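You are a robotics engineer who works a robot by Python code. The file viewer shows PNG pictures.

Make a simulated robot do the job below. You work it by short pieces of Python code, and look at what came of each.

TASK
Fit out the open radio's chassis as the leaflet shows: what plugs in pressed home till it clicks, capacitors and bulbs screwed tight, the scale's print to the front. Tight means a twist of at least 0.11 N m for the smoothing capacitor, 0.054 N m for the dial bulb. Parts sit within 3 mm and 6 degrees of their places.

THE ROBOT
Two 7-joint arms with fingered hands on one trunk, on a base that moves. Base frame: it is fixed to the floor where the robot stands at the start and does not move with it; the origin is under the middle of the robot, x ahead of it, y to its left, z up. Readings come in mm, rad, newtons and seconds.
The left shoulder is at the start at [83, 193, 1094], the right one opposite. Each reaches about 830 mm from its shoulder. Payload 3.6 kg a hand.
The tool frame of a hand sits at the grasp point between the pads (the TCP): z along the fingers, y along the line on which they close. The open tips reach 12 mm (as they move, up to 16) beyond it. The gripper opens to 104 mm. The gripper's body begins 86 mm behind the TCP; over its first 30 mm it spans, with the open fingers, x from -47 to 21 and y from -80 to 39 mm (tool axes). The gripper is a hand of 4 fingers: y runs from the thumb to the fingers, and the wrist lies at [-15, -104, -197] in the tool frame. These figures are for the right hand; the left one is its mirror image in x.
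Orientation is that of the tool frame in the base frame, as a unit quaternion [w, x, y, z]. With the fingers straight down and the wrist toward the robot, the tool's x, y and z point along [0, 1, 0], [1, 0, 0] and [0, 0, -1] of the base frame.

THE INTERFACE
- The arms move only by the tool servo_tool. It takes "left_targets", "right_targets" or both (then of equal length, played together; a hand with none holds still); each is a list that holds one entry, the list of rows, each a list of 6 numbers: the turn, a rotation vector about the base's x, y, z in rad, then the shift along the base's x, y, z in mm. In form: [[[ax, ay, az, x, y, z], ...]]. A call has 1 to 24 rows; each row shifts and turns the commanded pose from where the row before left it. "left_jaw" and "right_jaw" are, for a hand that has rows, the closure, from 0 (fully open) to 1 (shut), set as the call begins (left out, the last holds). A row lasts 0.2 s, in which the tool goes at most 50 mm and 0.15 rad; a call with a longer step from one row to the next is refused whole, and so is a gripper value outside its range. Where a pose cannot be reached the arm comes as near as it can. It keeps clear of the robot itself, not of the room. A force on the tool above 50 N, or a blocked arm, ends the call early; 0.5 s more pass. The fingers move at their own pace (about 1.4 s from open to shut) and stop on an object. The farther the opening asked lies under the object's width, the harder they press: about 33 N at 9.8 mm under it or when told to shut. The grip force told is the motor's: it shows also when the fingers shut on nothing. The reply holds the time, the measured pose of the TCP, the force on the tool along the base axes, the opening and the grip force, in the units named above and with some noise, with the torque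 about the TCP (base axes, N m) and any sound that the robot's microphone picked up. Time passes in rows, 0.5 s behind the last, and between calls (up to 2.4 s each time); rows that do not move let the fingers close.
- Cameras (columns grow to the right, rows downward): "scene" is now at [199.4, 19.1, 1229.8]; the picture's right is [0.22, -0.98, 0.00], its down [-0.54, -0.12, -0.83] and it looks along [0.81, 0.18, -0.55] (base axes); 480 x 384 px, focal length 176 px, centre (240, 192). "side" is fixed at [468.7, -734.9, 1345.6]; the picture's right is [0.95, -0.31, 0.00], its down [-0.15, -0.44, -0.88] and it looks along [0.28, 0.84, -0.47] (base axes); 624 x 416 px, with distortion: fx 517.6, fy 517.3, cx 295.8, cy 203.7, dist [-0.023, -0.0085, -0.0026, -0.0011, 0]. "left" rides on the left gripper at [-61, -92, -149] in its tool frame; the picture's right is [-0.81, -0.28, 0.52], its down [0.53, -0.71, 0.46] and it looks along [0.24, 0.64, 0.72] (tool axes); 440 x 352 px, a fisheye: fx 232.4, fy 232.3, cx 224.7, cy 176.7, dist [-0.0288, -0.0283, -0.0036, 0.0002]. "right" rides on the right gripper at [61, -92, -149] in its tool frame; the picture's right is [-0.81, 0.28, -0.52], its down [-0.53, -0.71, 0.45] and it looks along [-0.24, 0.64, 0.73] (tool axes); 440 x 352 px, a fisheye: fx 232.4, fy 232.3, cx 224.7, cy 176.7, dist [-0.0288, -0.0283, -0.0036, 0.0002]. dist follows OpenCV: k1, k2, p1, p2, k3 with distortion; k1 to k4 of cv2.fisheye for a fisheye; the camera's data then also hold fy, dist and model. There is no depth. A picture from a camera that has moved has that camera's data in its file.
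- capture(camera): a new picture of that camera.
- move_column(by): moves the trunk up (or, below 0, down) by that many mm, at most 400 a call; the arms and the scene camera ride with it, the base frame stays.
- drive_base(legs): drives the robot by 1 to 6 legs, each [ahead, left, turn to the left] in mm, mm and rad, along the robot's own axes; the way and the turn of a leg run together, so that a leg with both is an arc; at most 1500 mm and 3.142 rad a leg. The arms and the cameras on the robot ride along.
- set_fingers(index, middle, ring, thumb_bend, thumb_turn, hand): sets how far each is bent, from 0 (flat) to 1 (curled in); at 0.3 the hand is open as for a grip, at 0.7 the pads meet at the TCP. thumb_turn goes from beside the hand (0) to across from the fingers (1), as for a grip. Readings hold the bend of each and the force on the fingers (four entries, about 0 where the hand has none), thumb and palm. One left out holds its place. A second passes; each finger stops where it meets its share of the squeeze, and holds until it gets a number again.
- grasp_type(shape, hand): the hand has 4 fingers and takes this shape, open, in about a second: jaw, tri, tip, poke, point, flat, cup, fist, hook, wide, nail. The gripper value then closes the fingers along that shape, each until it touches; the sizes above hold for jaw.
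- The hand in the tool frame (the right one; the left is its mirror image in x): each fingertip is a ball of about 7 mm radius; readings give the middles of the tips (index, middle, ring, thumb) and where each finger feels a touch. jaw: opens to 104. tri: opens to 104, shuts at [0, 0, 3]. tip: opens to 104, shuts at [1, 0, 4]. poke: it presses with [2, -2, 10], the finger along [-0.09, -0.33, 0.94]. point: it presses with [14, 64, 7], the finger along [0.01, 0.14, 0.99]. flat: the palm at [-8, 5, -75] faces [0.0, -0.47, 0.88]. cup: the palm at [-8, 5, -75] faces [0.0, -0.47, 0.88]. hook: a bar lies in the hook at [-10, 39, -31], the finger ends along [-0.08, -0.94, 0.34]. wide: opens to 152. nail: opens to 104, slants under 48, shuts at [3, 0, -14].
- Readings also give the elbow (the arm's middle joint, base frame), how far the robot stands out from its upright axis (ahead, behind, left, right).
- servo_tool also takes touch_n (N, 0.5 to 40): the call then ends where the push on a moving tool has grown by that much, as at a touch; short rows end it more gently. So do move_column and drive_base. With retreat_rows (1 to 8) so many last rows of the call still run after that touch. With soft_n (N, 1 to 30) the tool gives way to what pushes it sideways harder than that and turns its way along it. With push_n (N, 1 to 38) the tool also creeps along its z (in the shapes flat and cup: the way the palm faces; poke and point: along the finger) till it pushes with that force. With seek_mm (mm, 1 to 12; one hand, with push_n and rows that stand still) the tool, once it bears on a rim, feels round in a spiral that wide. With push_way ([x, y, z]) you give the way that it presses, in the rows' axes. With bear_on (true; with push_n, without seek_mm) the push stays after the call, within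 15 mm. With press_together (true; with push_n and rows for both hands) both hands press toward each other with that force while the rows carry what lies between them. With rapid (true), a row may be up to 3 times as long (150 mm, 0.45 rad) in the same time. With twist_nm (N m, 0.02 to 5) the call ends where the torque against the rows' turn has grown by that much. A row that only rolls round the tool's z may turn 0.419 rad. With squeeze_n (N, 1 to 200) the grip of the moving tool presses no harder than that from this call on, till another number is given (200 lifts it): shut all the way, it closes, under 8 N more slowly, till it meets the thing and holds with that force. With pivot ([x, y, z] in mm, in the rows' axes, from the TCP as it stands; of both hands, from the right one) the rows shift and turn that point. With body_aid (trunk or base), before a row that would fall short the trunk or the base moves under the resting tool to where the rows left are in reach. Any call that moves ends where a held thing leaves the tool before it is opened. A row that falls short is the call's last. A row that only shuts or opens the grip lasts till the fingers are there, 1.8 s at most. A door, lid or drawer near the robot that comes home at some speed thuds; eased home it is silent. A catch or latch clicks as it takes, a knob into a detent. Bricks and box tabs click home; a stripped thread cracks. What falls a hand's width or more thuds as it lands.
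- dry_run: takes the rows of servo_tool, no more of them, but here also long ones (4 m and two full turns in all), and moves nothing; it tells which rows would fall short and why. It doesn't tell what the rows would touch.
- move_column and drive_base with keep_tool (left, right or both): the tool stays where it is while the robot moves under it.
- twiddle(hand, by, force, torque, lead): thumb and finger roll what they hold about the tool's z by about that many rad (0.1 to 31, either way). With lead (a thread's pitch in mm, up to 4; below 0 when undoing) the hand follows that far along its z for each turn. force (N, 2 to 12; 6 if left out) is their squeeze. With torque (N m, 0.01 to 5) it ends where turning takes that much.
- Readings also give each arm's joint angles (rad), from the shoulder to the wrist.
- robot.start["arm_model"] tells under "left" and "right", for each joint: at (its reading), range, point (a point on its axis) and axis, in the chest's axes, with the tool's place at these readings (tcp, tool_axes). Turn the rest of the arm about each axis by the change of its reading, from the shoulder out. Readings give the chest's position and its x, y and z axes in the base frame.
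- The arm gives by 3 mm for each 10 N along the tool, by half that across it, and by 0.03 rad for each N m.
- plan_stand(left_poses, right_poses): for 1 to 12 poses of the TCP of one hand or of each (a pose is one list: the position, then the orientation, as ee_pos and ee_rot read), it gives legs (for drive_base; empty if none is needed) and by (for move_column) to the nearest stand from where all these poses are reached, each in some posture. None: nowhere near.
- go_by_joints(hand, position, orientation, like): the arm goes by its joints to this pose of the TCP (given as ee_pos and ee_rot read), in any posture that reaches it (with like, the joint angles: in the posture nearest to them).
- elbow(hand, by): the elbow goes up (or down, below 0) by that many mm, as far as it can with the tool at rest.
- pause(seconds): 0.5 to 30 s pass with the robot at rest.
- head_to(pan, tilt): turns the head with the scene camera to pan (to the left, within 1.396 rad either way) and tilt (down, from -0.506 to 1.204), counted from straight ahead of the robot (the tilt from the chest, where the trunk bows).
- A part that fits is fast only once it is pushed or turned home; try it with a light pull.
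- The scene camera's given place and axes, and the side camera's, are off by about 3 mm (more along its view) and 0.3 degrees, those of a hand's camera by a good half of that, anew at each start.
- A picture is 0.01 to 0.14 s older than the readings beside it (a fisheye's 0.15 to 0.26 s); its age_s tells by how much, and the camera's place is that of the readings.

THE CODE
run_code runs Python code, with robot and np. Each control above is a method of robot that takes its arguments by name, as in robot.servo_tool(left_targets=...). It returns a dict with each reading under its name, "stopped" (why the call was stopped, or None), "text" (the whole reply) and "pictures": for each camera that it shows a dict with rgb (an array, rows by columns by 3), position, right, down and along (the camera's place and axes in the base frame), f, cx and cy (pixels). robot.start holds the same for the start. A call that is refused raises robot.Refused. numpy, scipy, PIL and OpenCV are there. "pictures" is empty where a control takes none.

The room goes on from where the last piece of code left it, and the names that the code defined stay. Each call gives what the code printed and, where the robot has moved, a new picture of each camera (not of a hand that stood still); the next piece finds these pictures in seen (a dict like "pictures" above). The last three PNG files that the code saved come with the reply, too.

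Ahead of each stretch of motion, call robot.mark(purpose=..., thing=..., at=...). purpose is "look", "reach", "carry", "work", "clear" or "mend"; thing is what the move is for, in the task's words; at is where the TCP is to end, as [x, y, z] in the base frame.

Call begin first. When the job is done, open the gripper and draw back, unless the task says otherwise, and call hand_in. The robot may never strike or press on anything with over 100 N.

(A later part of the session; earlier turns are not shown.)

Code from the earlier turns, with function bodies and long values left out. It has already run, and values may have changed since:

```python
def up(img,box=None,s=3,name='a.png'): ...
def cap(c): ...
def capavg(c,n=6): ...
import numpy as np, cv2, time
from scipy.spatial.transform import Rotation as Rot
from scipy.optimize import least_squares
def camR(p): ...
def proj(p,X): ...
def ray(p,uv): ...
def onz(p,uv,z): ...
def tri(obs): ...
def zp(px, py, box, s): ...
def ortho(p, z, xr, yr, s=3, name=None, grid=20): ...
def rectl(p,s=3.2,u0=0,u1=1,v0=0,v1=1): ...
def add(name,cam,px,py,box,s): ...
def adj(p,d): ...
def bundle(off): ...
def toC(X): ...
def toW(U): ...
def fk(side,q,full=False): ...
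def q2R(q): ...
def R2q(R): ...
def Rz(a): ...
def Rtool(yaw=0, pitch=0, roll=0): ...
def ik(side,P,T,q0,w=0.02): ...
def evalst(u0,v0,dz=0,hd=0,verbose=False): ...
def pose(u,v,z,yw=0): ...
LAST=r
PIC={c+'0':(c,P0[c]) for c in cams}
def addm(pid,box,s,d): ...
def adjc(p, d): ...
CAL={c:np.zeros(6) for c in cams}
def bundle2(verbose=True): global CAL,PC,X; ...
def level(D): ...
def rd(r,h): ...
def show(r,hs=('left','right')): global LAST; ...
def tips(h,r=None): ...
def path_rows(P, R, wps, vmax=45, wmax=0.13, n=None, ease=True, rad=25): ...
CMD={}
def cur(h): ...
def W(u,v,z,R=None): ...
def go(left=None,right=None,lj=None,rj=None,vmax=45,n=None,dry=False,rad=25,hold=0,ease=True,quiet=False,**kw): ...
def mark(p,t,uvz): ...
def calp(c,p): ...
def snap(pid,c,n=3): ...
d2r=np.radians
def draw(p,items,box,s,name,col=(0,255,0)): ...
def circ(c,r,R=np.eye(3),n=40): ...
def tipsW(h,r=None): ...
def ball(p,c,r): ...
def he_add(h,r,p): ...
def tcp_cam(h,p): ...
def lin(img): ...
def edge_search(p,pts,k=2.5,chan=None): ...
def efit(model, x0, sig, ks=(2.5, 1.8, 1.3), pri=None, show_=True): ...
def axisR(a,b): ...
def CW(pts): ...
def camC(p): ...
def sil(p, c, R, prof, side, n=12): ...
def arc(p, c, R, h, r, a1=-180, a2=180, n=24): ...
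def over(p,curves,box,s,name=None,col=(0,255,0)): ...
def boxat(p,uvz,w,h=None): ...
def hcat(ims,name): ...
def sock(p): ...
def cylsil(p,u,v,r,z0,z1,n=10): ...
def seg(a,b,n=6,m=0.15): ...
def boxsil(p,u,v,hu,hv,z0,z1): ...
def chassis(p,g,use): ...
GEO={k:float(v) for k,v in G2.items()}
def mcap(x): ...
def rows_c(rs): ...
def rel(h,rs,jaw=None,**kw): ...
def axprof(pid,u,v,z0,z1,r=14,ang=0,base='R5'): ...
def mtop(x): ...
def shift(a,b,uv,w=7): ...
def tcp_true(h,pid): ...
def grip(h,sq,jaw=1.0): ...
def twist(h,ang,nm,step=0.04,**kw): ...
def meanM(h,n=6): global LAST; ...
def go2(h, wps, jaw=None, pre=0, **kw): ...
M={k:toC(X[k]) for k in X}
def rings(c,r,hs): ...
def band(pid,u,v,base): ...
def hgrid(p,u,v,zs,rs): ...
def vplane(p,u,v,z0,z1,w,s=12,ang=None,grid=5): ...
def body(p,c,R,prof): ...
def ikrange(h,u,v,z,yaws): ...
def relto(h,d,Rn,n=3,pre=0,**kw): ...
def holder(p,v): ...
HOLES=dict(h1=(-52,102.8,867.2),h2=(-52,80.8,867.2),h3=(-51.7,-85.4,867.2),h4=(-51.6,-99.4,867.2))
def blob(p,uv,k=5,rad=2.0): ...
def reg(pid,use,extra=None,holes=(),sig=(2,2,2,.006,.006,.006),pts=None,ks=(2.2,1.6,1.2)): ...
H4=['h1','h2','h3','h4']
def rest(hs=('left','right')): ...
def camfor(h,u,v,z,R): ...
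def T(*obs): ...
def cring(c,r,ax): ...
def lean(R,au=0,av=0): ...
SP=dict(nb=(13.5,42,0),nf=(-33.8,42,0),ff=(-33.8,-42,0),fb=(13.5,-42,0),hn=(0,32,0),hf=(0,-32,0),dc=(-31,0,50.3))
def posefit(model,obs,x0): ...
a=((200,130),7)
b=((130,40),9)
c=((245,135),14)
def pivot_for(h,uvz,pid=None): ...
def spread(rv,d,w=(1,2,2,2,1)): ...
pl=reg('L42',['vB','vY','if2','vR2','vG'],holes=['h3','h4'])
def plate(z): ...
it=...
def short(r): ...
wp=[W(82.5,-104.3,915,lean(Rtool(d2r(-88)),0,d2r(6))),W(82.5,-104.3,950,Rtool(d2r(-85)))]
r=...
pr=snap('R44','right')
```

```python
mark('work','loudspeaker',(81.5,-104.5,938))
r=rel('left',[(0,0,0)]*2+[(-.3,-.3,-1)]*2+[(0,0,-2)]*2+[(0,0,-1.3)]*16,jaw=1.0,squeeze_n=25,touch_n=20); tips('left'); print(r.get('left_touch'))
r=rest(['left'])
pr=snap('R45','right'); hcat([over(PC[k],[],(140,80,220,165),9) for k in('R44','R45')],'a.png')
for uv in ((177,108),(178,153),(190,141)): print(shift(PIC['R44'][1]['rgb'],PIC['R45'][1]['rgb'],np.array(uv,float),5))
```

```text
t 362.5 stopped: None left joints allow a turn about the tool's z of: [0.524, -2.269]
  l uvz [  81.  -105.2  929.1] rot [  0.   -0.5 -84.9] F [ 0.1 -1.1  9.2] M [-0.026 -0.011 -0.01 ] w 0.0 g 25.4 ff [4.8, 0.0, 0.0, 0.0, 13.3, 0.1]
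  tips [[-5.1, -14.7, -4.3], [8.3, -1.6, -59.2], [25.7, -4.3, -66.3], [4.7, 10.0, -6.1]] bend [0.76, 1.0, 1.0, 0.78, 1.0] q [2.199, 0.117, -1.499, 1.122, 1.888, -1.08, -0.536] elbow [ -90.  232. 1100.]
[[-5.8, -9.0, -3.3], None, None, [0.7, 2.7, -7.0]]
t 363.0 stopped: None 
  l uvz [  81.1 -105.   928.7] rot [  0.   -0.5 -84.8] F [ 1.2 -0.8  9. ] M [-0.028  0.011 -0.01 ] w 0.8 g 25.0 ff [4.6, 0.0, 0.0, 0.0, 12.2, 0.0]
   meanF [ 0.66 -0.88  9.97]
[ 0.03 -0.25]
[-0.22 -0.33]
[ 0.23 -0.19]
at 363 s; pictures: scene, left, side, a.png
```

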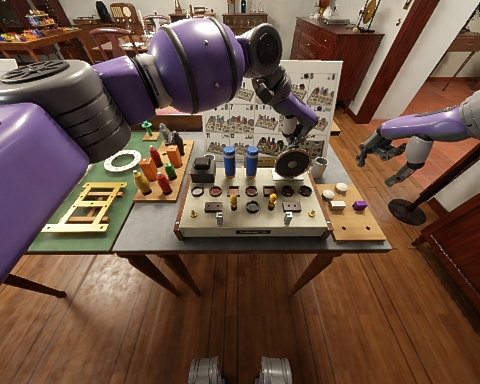

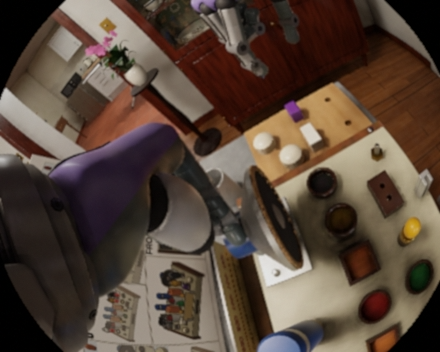

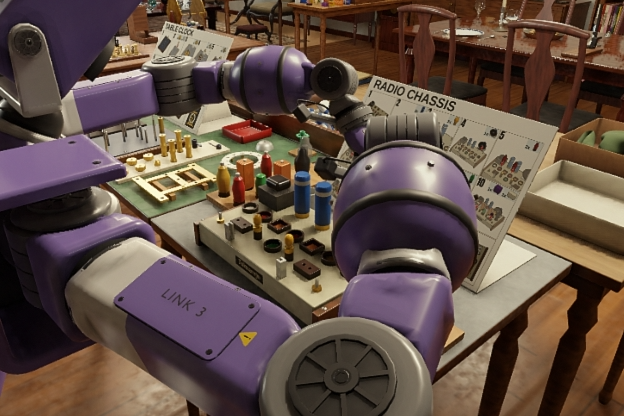

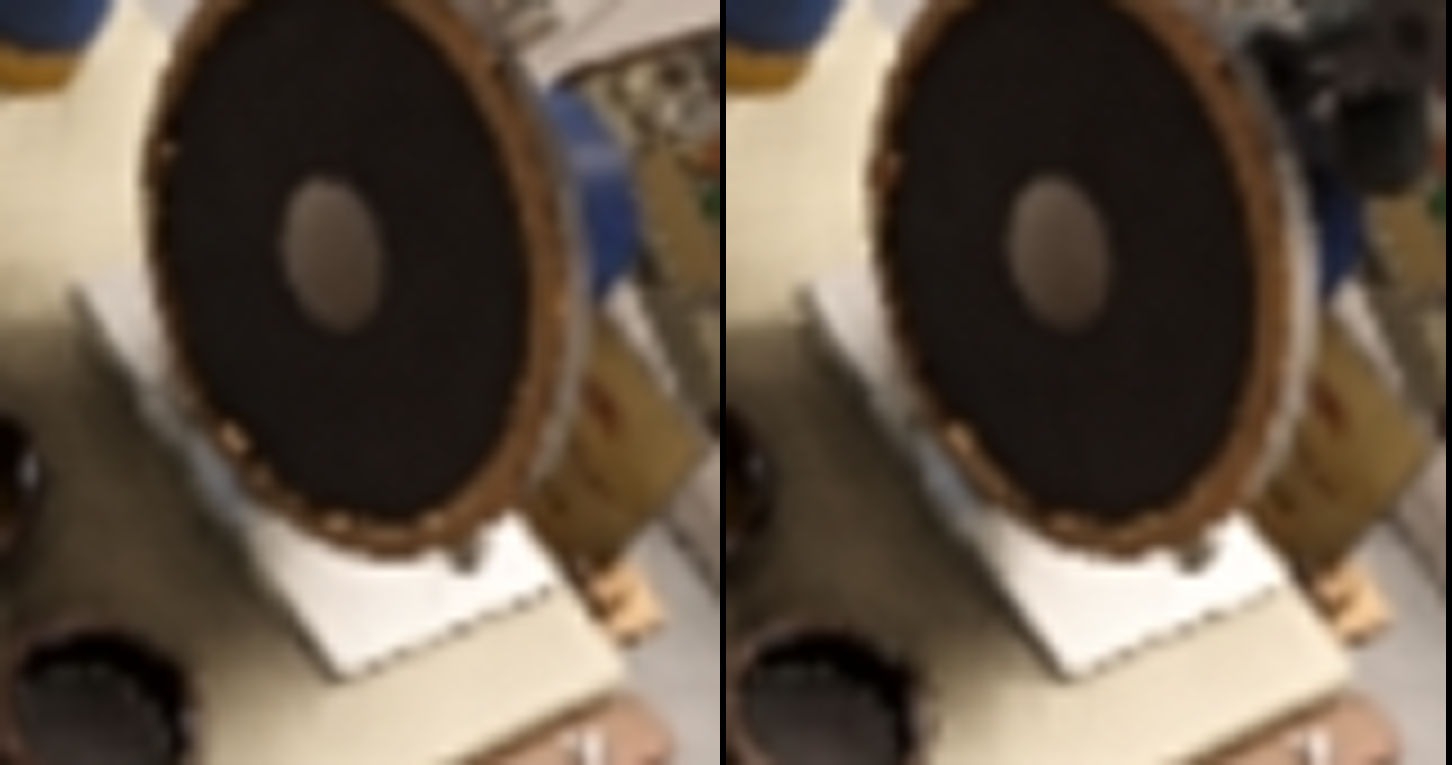

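```python
mark('work','loudspeaker',(82.5,-105.5,939))
r=rel('left',[(0,0,10),(.8,0,14),(.7,0,8)],jaw=0.8)
r=show(robot.grasp_type(shape='poke',hand='left'),['left']); tips('left')
r=rest(['left']); tips('left')
pr=snap('R46','right'); up(pr['rgb'],(130,40,260,180),7,'a.png')
```

```text
t 364.1 stopped: None left joints allow a turn about the tool's z of: [0.524, -2.269]
  l uvz [  82.5 -102.3  955.7] rot [ -0.1  -0.1 -84.9] F [ 0.3  0.7 -0.5] M [-0.017 -0.015  0.05 ] w 20.4 g 0.1 ff [0.0, 0.0, 0.1, 0.0, 0.0, 0.0]
t 365.7 stopped: None 
  l uvz [  82.6 -102.2  955.6] rot [ -0.   -0.2 -84.9] F [0.5 0.7 0.3] M [0.011 0.028 0.   ] w 0.0 g 0.2 ff [0.0, 0.1, 0.0, 0.0, 0.1, 0.1]
  tips [[0.0, 5.7, 4.9], [9.8, -3.0, -45.0], [24.7, -7.0, -51.8], [-11.3, 1.5, -39.1]] bend [0.67, 0.92, 0.93, 1.0, 0.94] q [2.215, 0.106, -1.473, 1.091, 1.899, -1.126, -0.541] elbow [ -91.  228. 1117.]
t 366.2 stopped: None 
  l uvz [  82.7 -102.3  955.6] rot [ -0.   -0.2 -84.8] F [ 0.1  0.2 -0.4] M [ 0.002 -0.022  0.   ] w 0.0 g 0.1 ff [0.1, 0.0, 0.0, 0.0, 0.0, 0.0]
   meanF [-0.29  0.07  0.2 ]
  tips [[-1.5, 2.5, 4.3], [8.9, -4.1, -46.9], [25.5, -6.7, -56.5], [-7.0, -1.9, -41.5]] bend [0.7, 0.93, 0.95, 1.0, 1.0] q [2.215, 0.105, -1.475, 1.091, 1.899, -1.127, -0.541] elbow [ -91.  228. 1117.]
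at 366 s; pictures: scene, left, side, a.png
```

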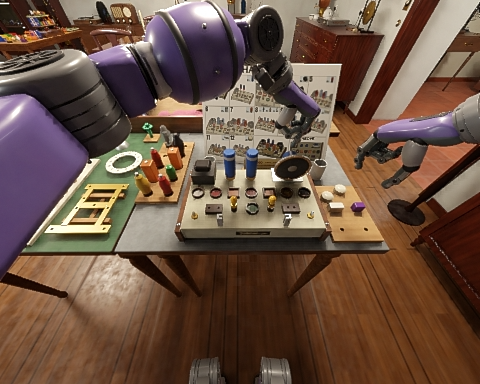

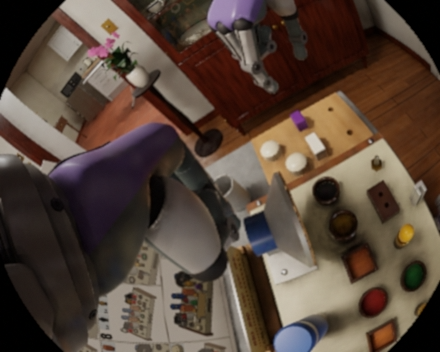

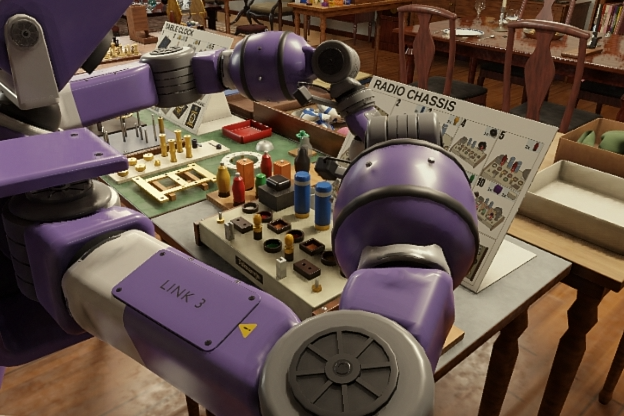

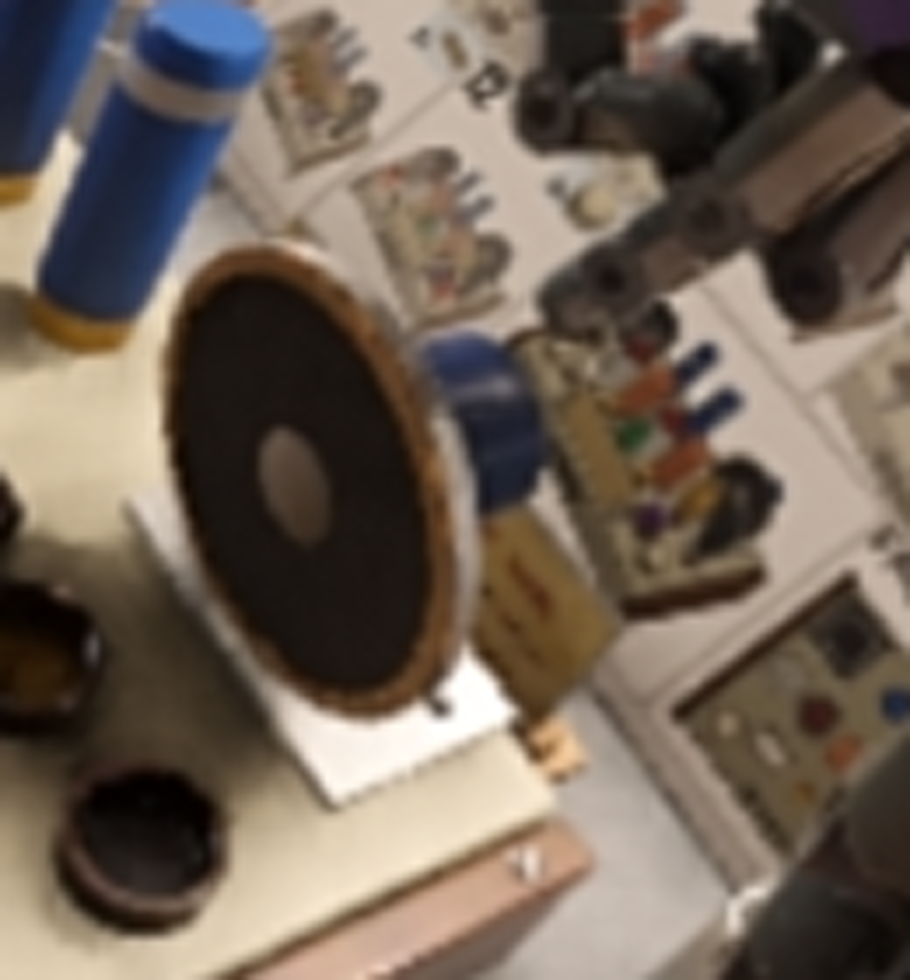

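```python
r=rest(['left'])
pl=snap('L47','left',4); pr=snap('R47','right'); ps=snap('S47','scene',4)
pl=reg('L47',['vB','vY','if2','vR2','vG'],holes=['h3','h4']); pr=reg('R47',['vG','vR1','vW','vR2','if2','vY','vB'],holes=H4); ps=reg('S47',['vW','vR1','if1','vG','vR2','vB','vY'],holes=H4)
up(pl['rgb'],(200,130,360,320),7,'a.png'); up(pr['rgb'],(130,40,260,180),9,'b.png'); up(ps['rgb'],(245,135,325,200),14,'c.png')
```

```text
t 366.7 stopped: None 
  l uvz [  82.7 -102.4  955.6] rot [ -0.   -0.2 -84.9] F [-0.1  0.5  0.4] M [-0.011  0.026 -0.01 ] w 0.0 g 0.0 ff [0.1, 0.0, 0.0, 0.1, 0.1, 0.0]
   meanF [-0.1  -0.31  0.23]
reg L47 [-0.85 -0.01  2.36 -0.17 -0.    0.04] holes [-0.1 -0.7 -0.2 -0.9]
reg R47 [ 0.48  2.62  3.54 -0.25  0.48 -0.23] holes [-1.8 -6.2  0.2  0.3  0.  -0.2 -0.1  0.2]
reg S47 [ 0.38 -0.08  0.23 -0.06  0.04 -0.32] holes [ 2.3 -5.  -0.2  0.1  0.2  0.2  0.1  0. ]
at 367 s; pictures: scene, side, a.png, b.png, c.png
```

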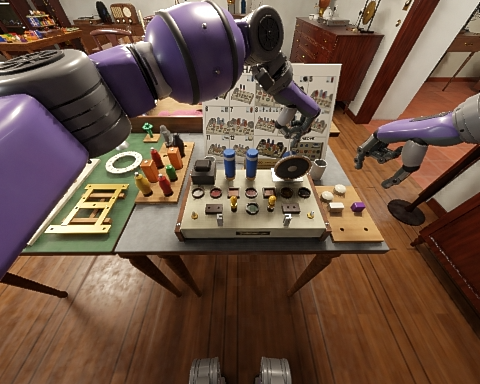

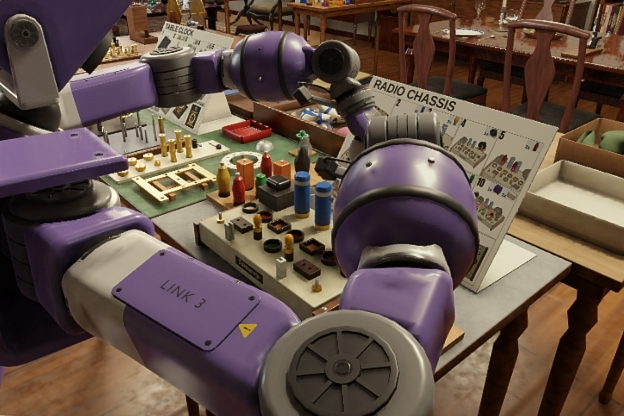

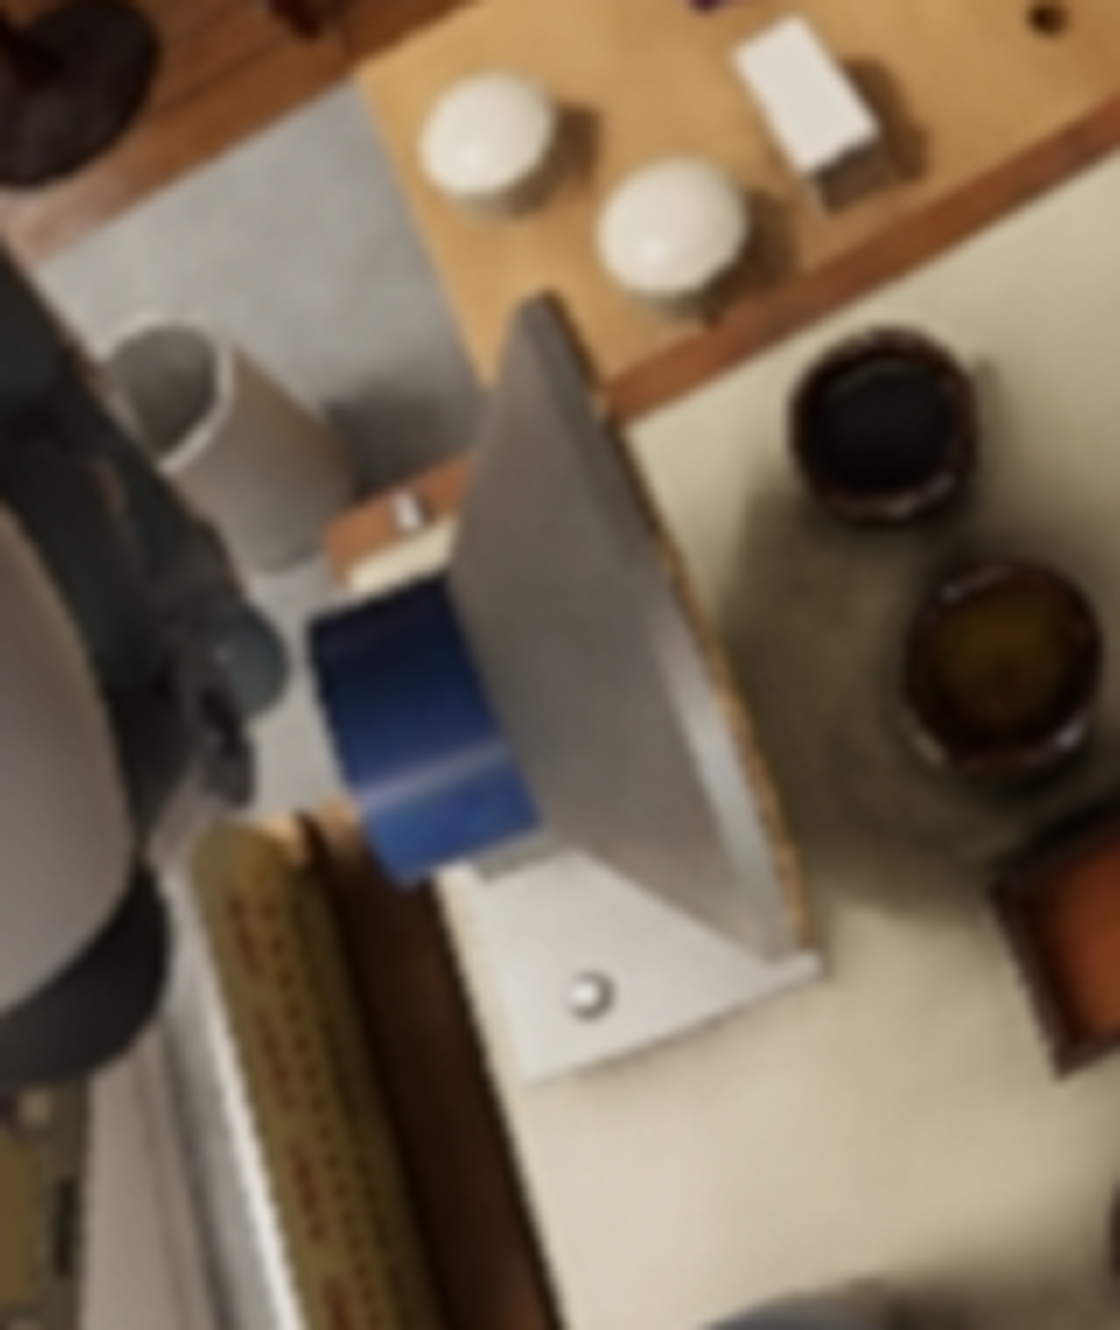

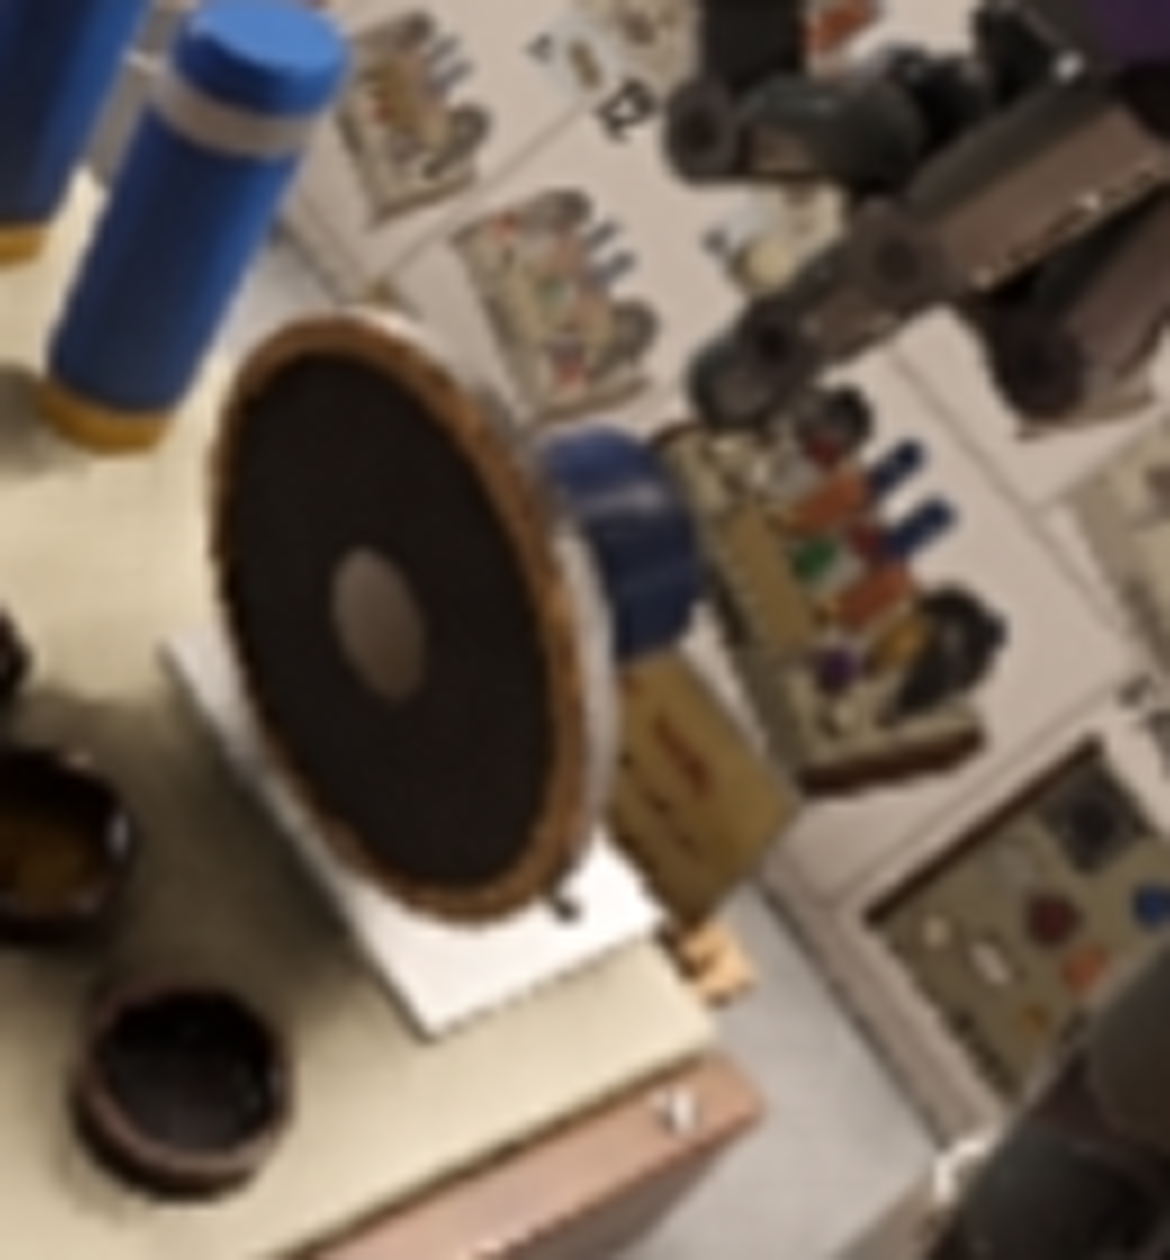

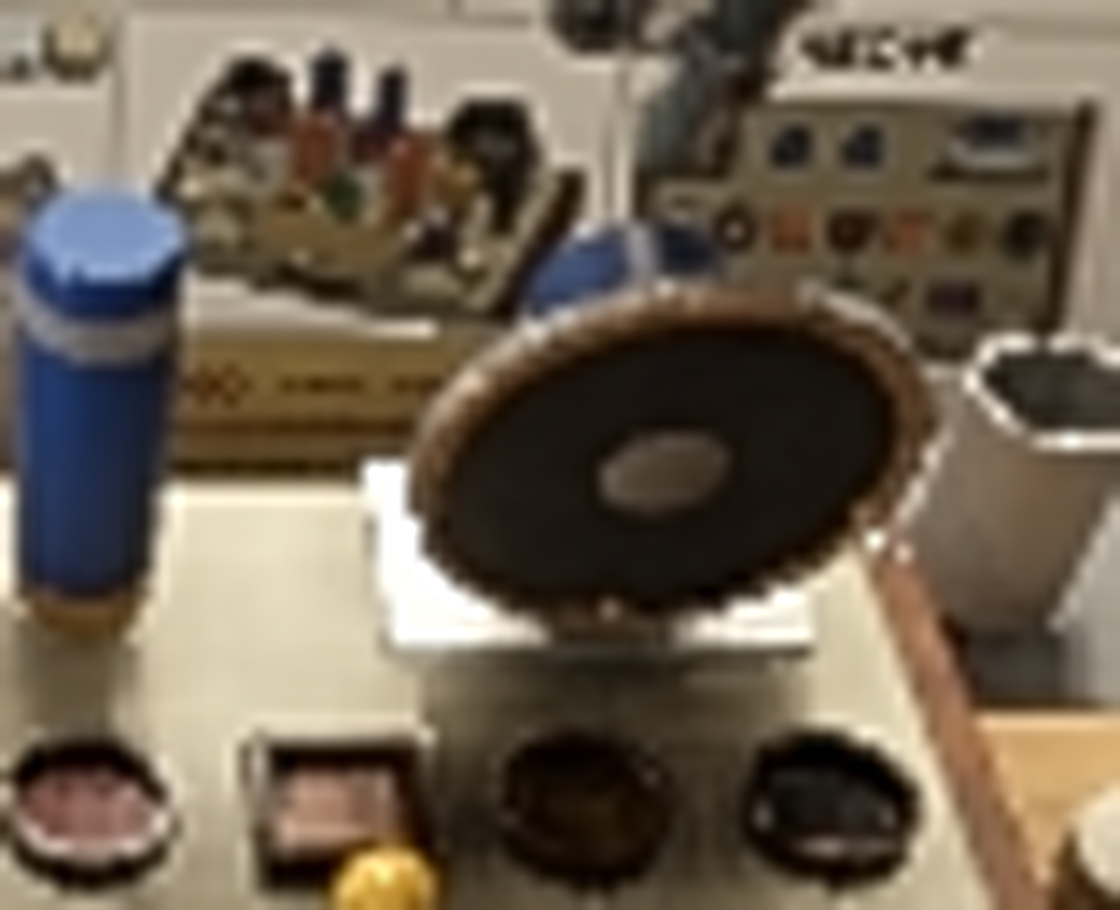

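```python
_reg=reg
def reg(pid,use,extra=None,holes=(),sig=(2,2,2,.006,.006,.006),pts=None,ks=(2.2,1.6,1.2),quiet=False):
    p=adjc(PIC[pid][1],CAL[PIC[pid][0]]); edge_search(p,CW([[0,0,860],[1,1,860]])); sig=np.array(sig)
    HP=[]
    for h in holes:
        Xh=toW(HOLES[h]); rad=2.3*p['f']/np.linalg.norm(Xh-p['position']); b=blob(p,proj(p,Xh)[0],3,rad)
        if b is not None and np.isfinite(b).all(): HP.append((Xh,b))
    HP+=pts or []
    hp=lambda x:np.concatenate([(proj(adjc(p,x),a)[0]-b)/0.2 for a,b in HP]) if HP else np.zeros(0)
    def m(x):
        q=adjc(p,x); return chassis(q,GEO,use)+(extra(q) if extra else [])
    for it in range(4):
        x1=least_squares(lambda y:np.r_[hp(y*sig),y*2],np.zeros(6),loss='cauchy').x*sig if HP else np.zeros(6)
        x=efit(m,x1,sig,show_=False,pri=hp,ks=ks)
        e=np.linalg.norm(hp(x).reshape(-1,2),axis=1)*.2
        if len(e) and e.max()>1.1: HP.pop(int(e.argmax()))
        else: break
    PC[pid]=adjc(p,x)
    if not quiet: print('reg',pid,(x*[1,1,1,57,57,57]).round(2),'holes',e.round(1))
    return PC[pid]
pr=reg('R47',['vG','vR1','vW','vR2','if2','vY','vB'],holes=H4); ps=reg('S47',['vW','vR1','if1','vG','vR2','vB','vY'],holes=H4)
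obs=[('L47','nb',zp(528,1081,*a)),('L47','nf',zp(826,966,*a)),('L47','hn',zp(590,995,*a)),('R47','nf',zp(166,651,*b)),('R47','ff',zp(431,1034,*b)),('R47','fb',zp(661,918,*b)),('R47','hf',zp(566,908,*b)),('R47','dc',zp(379,624,*b)),('S47','nb',zp(362,463,*c)),('S47','nf',zp(390,645,*c)),('S47','ff',zp(812,645,*c)),('S47','dc',zp(663,472,*c))]
xs=posefit(SP,obs,np.array([77,-104,865,0,-.2,0.])); print(tcp_true('left','L47'))
R=Rot.from_rotvec(xs[3:]).as_matrix(); print({k:(xs[:3]+R@v).round(1) for k,v in dict(front=(-33.8,0,0),magF=(-3.7,0,69.6),magB=(14.3,0,69.6)).items()})
```

```text
reg R47 [-0.17  2.78  3.29 -0.29  0.35 -0.21] holes [0.4 0.3 0.2 0.2]
reg S47 [ 0.37  0.03  0.14 -0.07  0.04 -0.26] holes [0.2 0.2 0.3 0.1]
pose [  75.6 -104.   864.8] [-0.  -8.5  0.2] res [-0.2  0.4 -0.1  0.3  0.4 -0.2 -0.5 -0.9  0.3  0.4  0.4  0.5  0.1 -0.3 -0.  -0.1  0.2  0.3  0.1  0.4  0.2  0.2  0.1  0. ]
(array([  83.2  , -104.366,  953.832]), array([ -0.09 ,  -0.127, -84.816]))
{'front': array([  42.2, -104.1,  859.8]), 'magF': array([  61.6, -104. ,  933.1]), 'magB': array([  79.4, -103.9,  935.8])}
at 367 s; pictures: none, as the robot has not moved
```

```python
mark('mend','loudspeaker',(85,-99.5,941))
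r=rel('left',[(-3.5,1.5,-1),(-3.2,1.5,-2)]+[(0,0,-1.3)]*7,touch_n=2.0); tips('left'); print(r.get('left_touch'))
if 'out of reach' not in r['text']:
    r=rel('left',[(2.3,0,-1.0)]*4+[(0,0,0)],push_n=5,push_way=[0,0,-1]); tips('left'); print(r.get('left_touch'))
r=rest(['left'])
pr=snap('R48','right'); hcat([over(PC[k],[],(140,70,220,165),8) for k in('R44','R48')],'a.png')
```

```text
t 369.2 stopped: stopped in row 9 (left hand): the force on the tool changed by as much as was asked; the commanded pose now lies on the row's line, as far along as the tool got left joints allow a turn about the tool's z of: [0.524, -2.269] | stopped in row 9 (left hand): the force on the tool changed by as much as was asked; the commanded pose now lies on the row's line, as far along as the tool got
  l uvz [  76.3 -100.5  945.6] rot [ -0.1  -0.1 -84.8] F [1.1 0.4 0.1] M [ 0.028 -0.011  0.04 ] w 0.0 g 0.1 ff [0.1, 0.0, 0.0, 0.0, 0.1, 0.0]
  tips [[-2.0, 0.6, 2.7], [8.9, -4.1, -46.9], [25.5, -6.7, -56.5], [-5.6, -3.3, -40.5]] bend [0.71, 0.93, 0.95, 1.0, 1.0] q [2.197, 0.133, -1.482, 1.154, 1.876, -1.101, -0.511] elbow [ -90.  233. 1110.]
None
t 370.5 stopped: None left joints allow a turn about the tool's z of: [0.524, -2.269]
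  l uvz [  83.6 -102.4  938.6] rot [ -0.2  -0.1 -84.9] F [-1.7 -0.6  6.7] M [-0.03   0.033  0.   ] w 0.0 g 0.1 ff [6.3, 0.1, 0.0, 0.0, 0.0, 0.0]
  tips [[-1.5, -1.1, 3.3], [8.9, -4.1, -46.9], [25.5, -6.7, -56.5], [-5.6, -3.3, -40.5]] bend [0.71, 0.93, 0.95, 1.0, 1.0] q [2.18, 0.112, -1.473, 1.098, 1.878, -1.107, -0.552] elbow [ -90.  226. 1108.]
[[-4.9, 3.1, 10.8], None, None, None]
t 371.0 stopped: None 
  l uvz [  83.6 -102.3  938.7] rot [ -0.2  -0.1 -84.9] F [-1.9 -1.1  7.2] M [-0.076  0.052 -0.01 ] w 0.0 g 0.0 ff [6.7, 0.0, 0.0, 0.1, 0.1, 0.0]
   meanF [-2.08 -0.72  6.57]
at 371 s; pictures: scene, left, side, a.png
```

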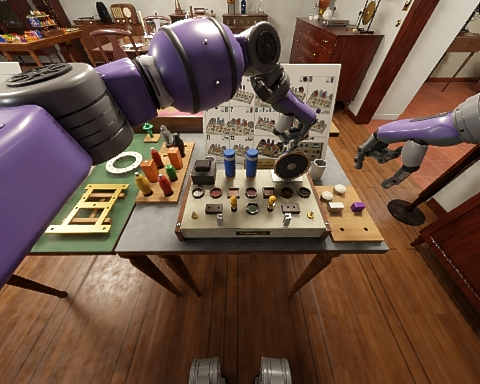

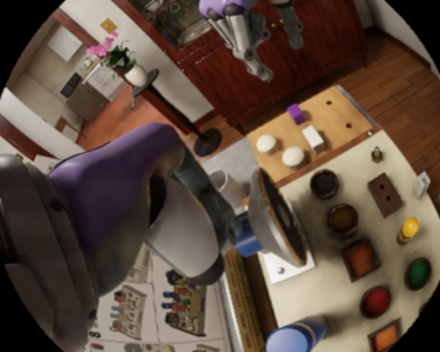

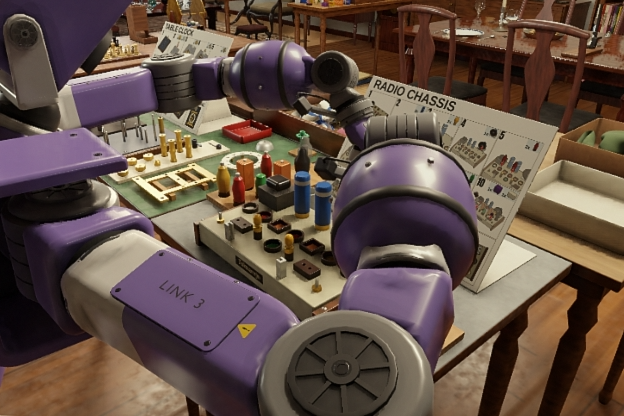

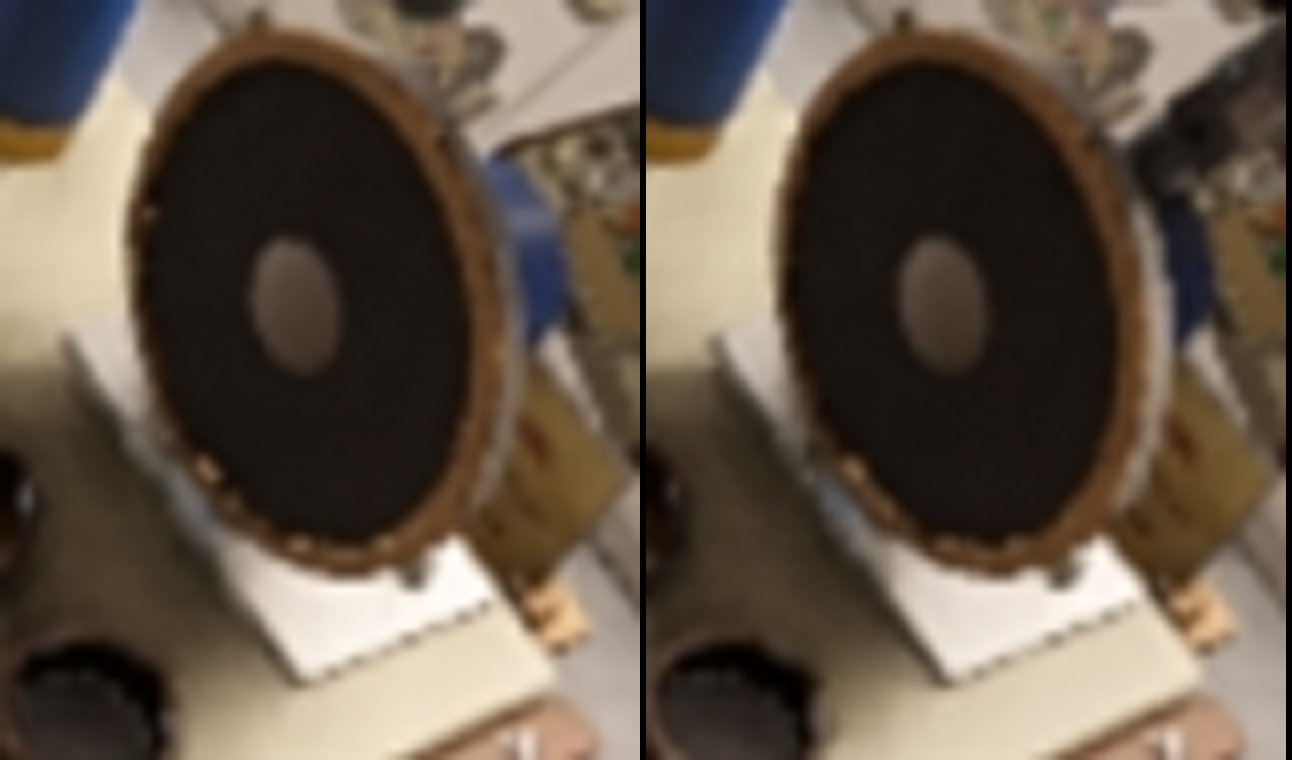

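```python
ps=snap('S50','side',3); pc=snap('C50','scene',3); pr=snap('R50','right',3); pl=snap('L50','left',3)
up(ps['rgb'],None,2,'a.png'); up(pc['rgb'],None,2.5,'b.png')
hcat([cv2.resize(pr['rgb'],None,fx=2,fy=2,interpolation=cv2.INTER_CUBIC),cv2.resize(pl['rgb'],None,fx=2,fy=2,interpolation=cv2.INTER_CUBIC)],'c.png')
```

```text
at 371 s; pictures: a.png, b.png, c.png
```

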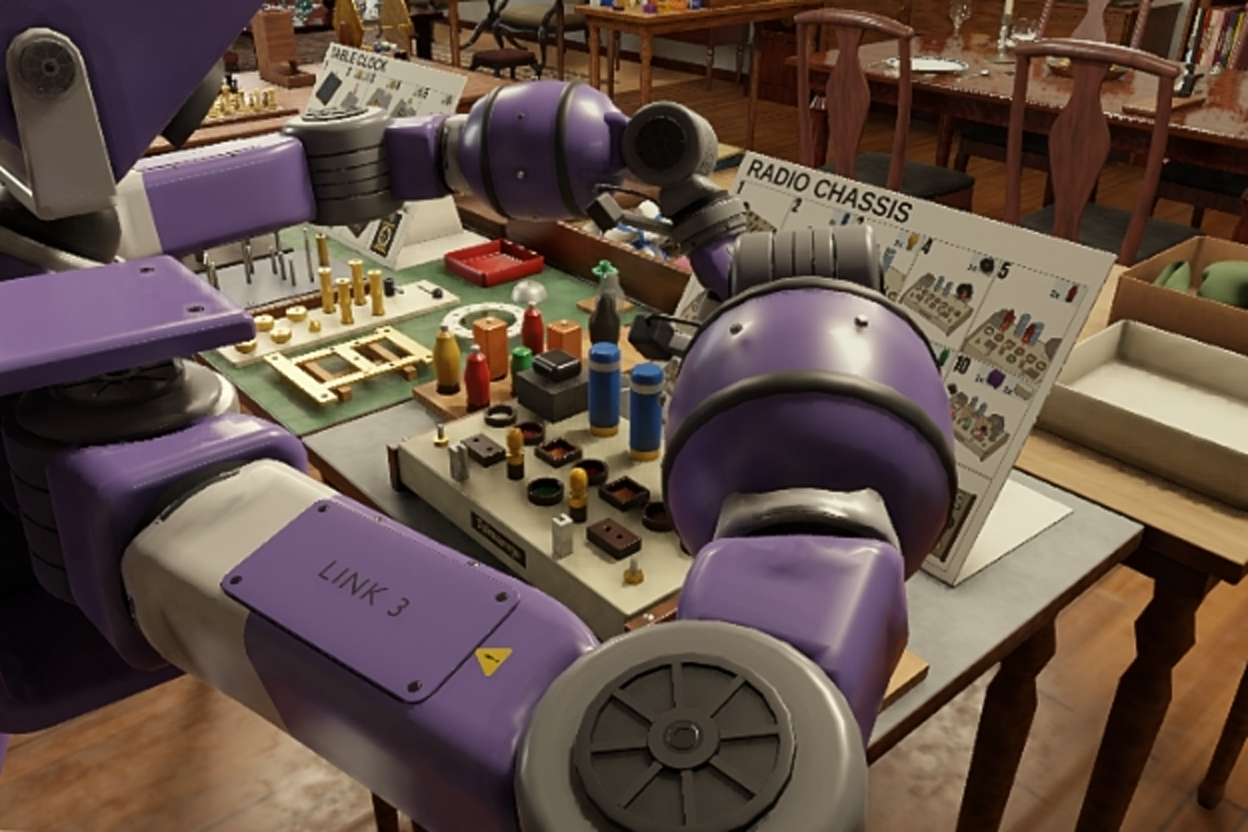

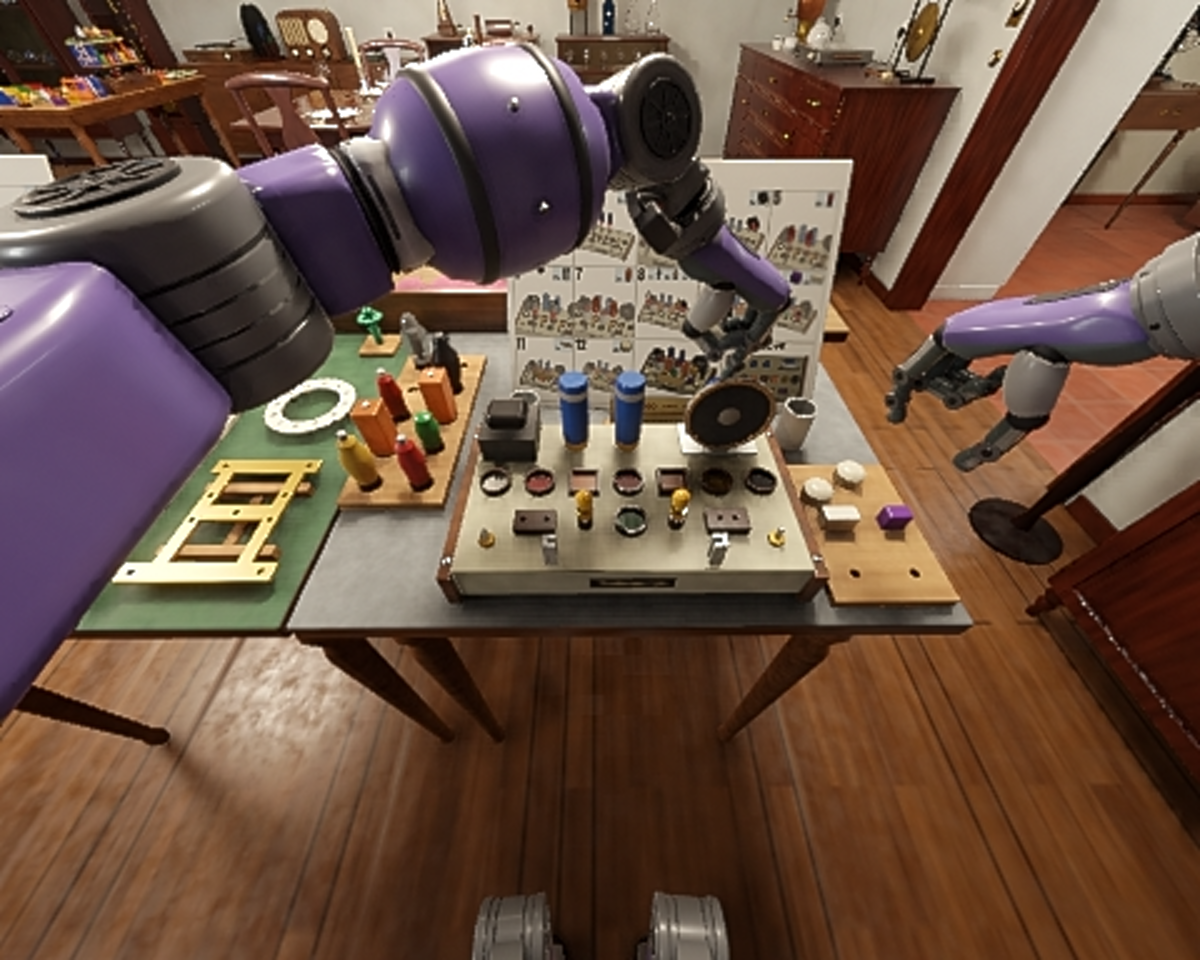

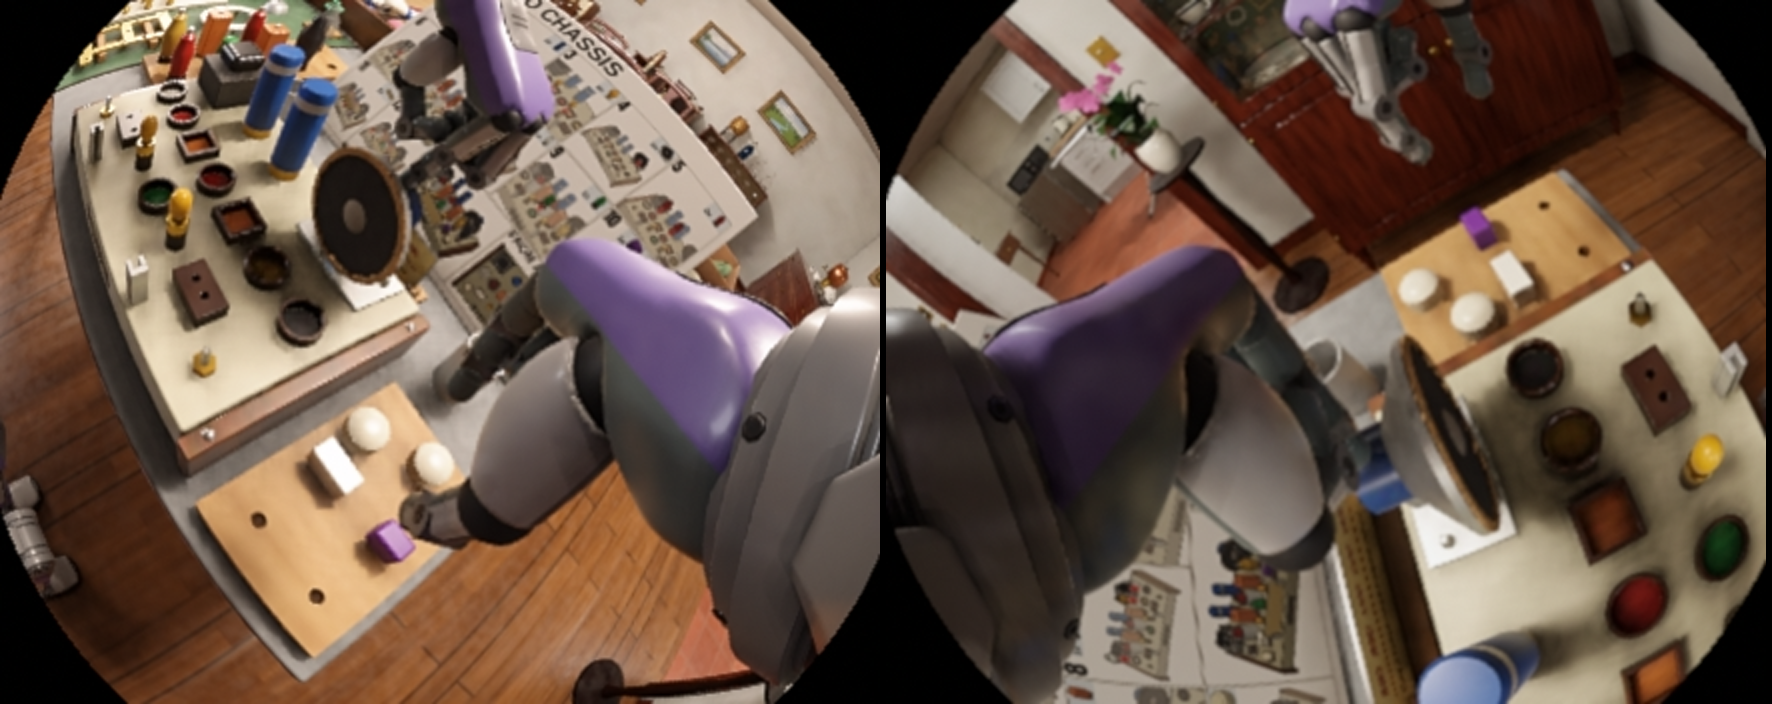

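```python
mark('work','loudspeaker',(83.6,-102.3,935))
r=rel('left',[(0,0,-1.0)]*5+[(0,0,0)]*2); tips('left'); print(r.get('left_touch'))
```

```text
t 372.7 stopped: None left joints allow a turn about the tool's z of: [0.524, -2.269]
  l uvz [  83.9 -103.7  938.1] rot [ -0.3  -0.5 -84.9] F [-2.1 -0.9 14.3] M [-0.041  0.059 -0.01 ] w 0.0 g 0.1 ff [13.1, 0.1, 0.0, 0.0, 0.0, 0.0]
   meanF [-0.8  -0.46 13.33]
  tips [[-2.2, -0.4, 3.0], [8.9, -4.1, -46.9], [25.5, -6.7, -56.5], [-5.6, -3.3, -40.5]] bend [0.71, 0.93, 0.95, 1.0, 1.0] q [2.176, 0.11, -1.471, 1.094, 1.876, -1.103, -0.553] elbow [ -90.  226. 1100.]
[[-5.3, 3.2, 11.5], None, None, None]
at 373 s; pictures: scene, side
```

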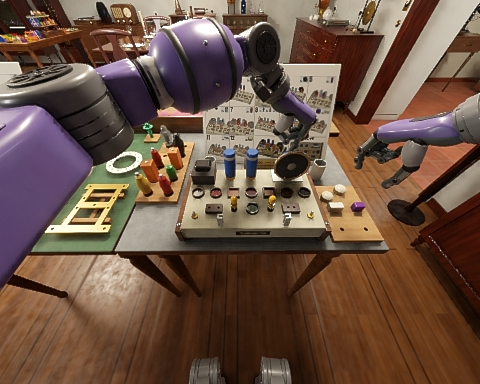

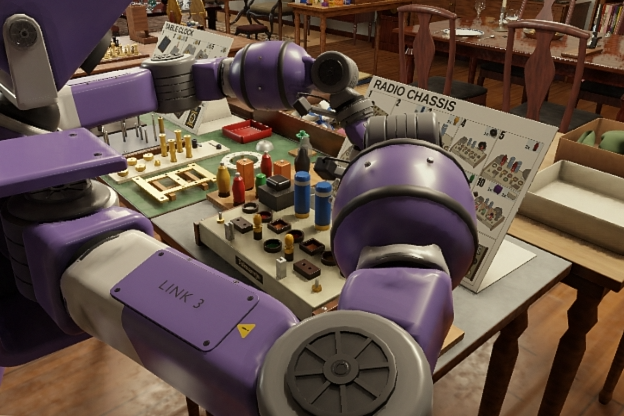

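```python
r=rel('left',[(0,0.3,-1.5)]*5+[(0,0,0)]*2); tips('left'); print(r.get('left_touch'))
```

```text
t 374.4 stopped: None left joints allow a turn about the tool's z of: [0.524, -2.269]
  l uvz [  83.8 -103.8  938.1] rot [ -0.8  -1.1 -84.8] F [ 1.  -1.4 27.4] M [-0.123  0.124  0.   ] w 0.0 g 0.1 ff [27.0, 0.0, 0.1, 0.1, 0.0, 0.1]
   meanF [ 0.2  -2.13 27.08]
  tips [[-2.2, -0.4, 3.0], [8.9, -4.1, -46.9], [25.5, -6.7, -56.5], [-5.6, -3.3, -40.5]] bend [0.71, 0.93, 0.95, 1.0, 1.0] q [2.169, 0.117, -1.466, 1.101, 1.873, -1.096, -0.555] elbow [ -90.  229. 1103.]
[[-4.0, 2.7, 11.7], None, None, None]
at 374 s; pictures: scene, side
```

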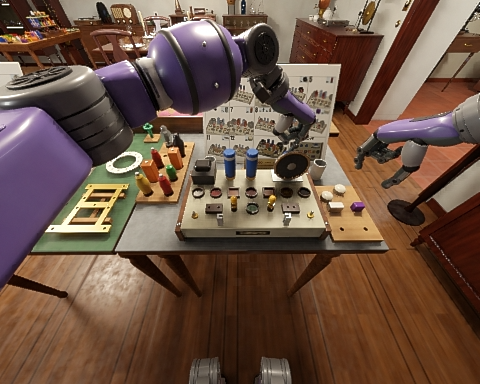

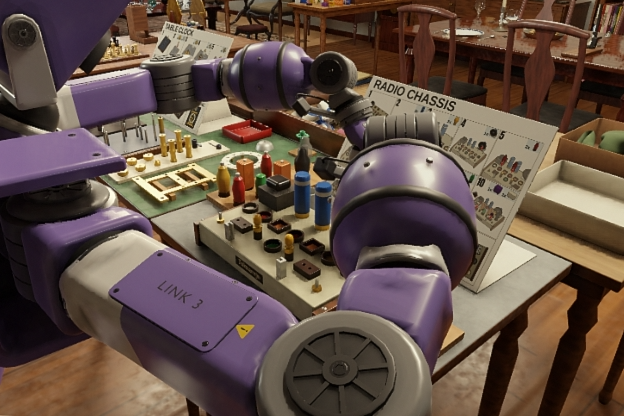

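```python
mark('clear','loudspeaker',(40,60,1010))
P=toC(rd(LAST,'left')[0]); CMD.pop('left',None)
r=go2('left',[W(P[0],P[1],1005),W(50,40,1010,Rtool(d2r(-40)))],rad=20,dry=True)
p=PC['side0']
ims=[vplane(p,*M[k][:2],800,905,25,s=7) for k in ['pY','pRa','pOa','pG','pRb']]
hcat(ims,'a.png')
print([k for k in PC])
```

```text
9 rows; ['every row is in reach', 'left fingertips at the last pose, as now bent (base frame): [[746.0, 75.0, 992.0], [747.0, 86.0, 1042.0], [749.0, 102.0, 1051.0], [743.0, 72.0, 1036.0]]']
['side0', 'scene0', 'left0', 'right0', 'scene1', 'left1', 'right1', 'L2', 'R2', 'L3', 'L4', 'R4', 'S4', 'D4', 'L5', 'R5', 'R6', 'L6', 'R7', 'L7', 'R8', 'L8', 'R9', 'L9', 'S9', 'D9', 'L10', 'L11', 'L12', 'R12', 'L13', 'R13', 'R14', 'R15', 'L16', 'R16', 'R17', 'R18', 'R19', 'L19', 'S19', 'D19', 'R20', 'L20', 'R21', 'L21', 'R22', 'L22', 'R23', 'L23', 'R24', 'R25', 'L25', 'R26', 'R27', 'R28', 'R29', 'S29', 'D29', 'R30', 'S30', 'R31', 'S31', 'R32', 'R33', 'R34', 'L34', 'L35', 'L36', 'L37', 'L38', 'R38', 'S38', 'D38', 'L39', 'R39', 'S39', 'L40', 'R40', 'S40', 'R41', 'L41', 'R42', 'L42', 'S42', 'R43', 'R44', 'R45', 'R46', 'L47', 'R47', 'S47', 'R48', 'S50', 'C50', 'R50', 'L50']
at 374 s; pictures: scene, side, a.png
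```

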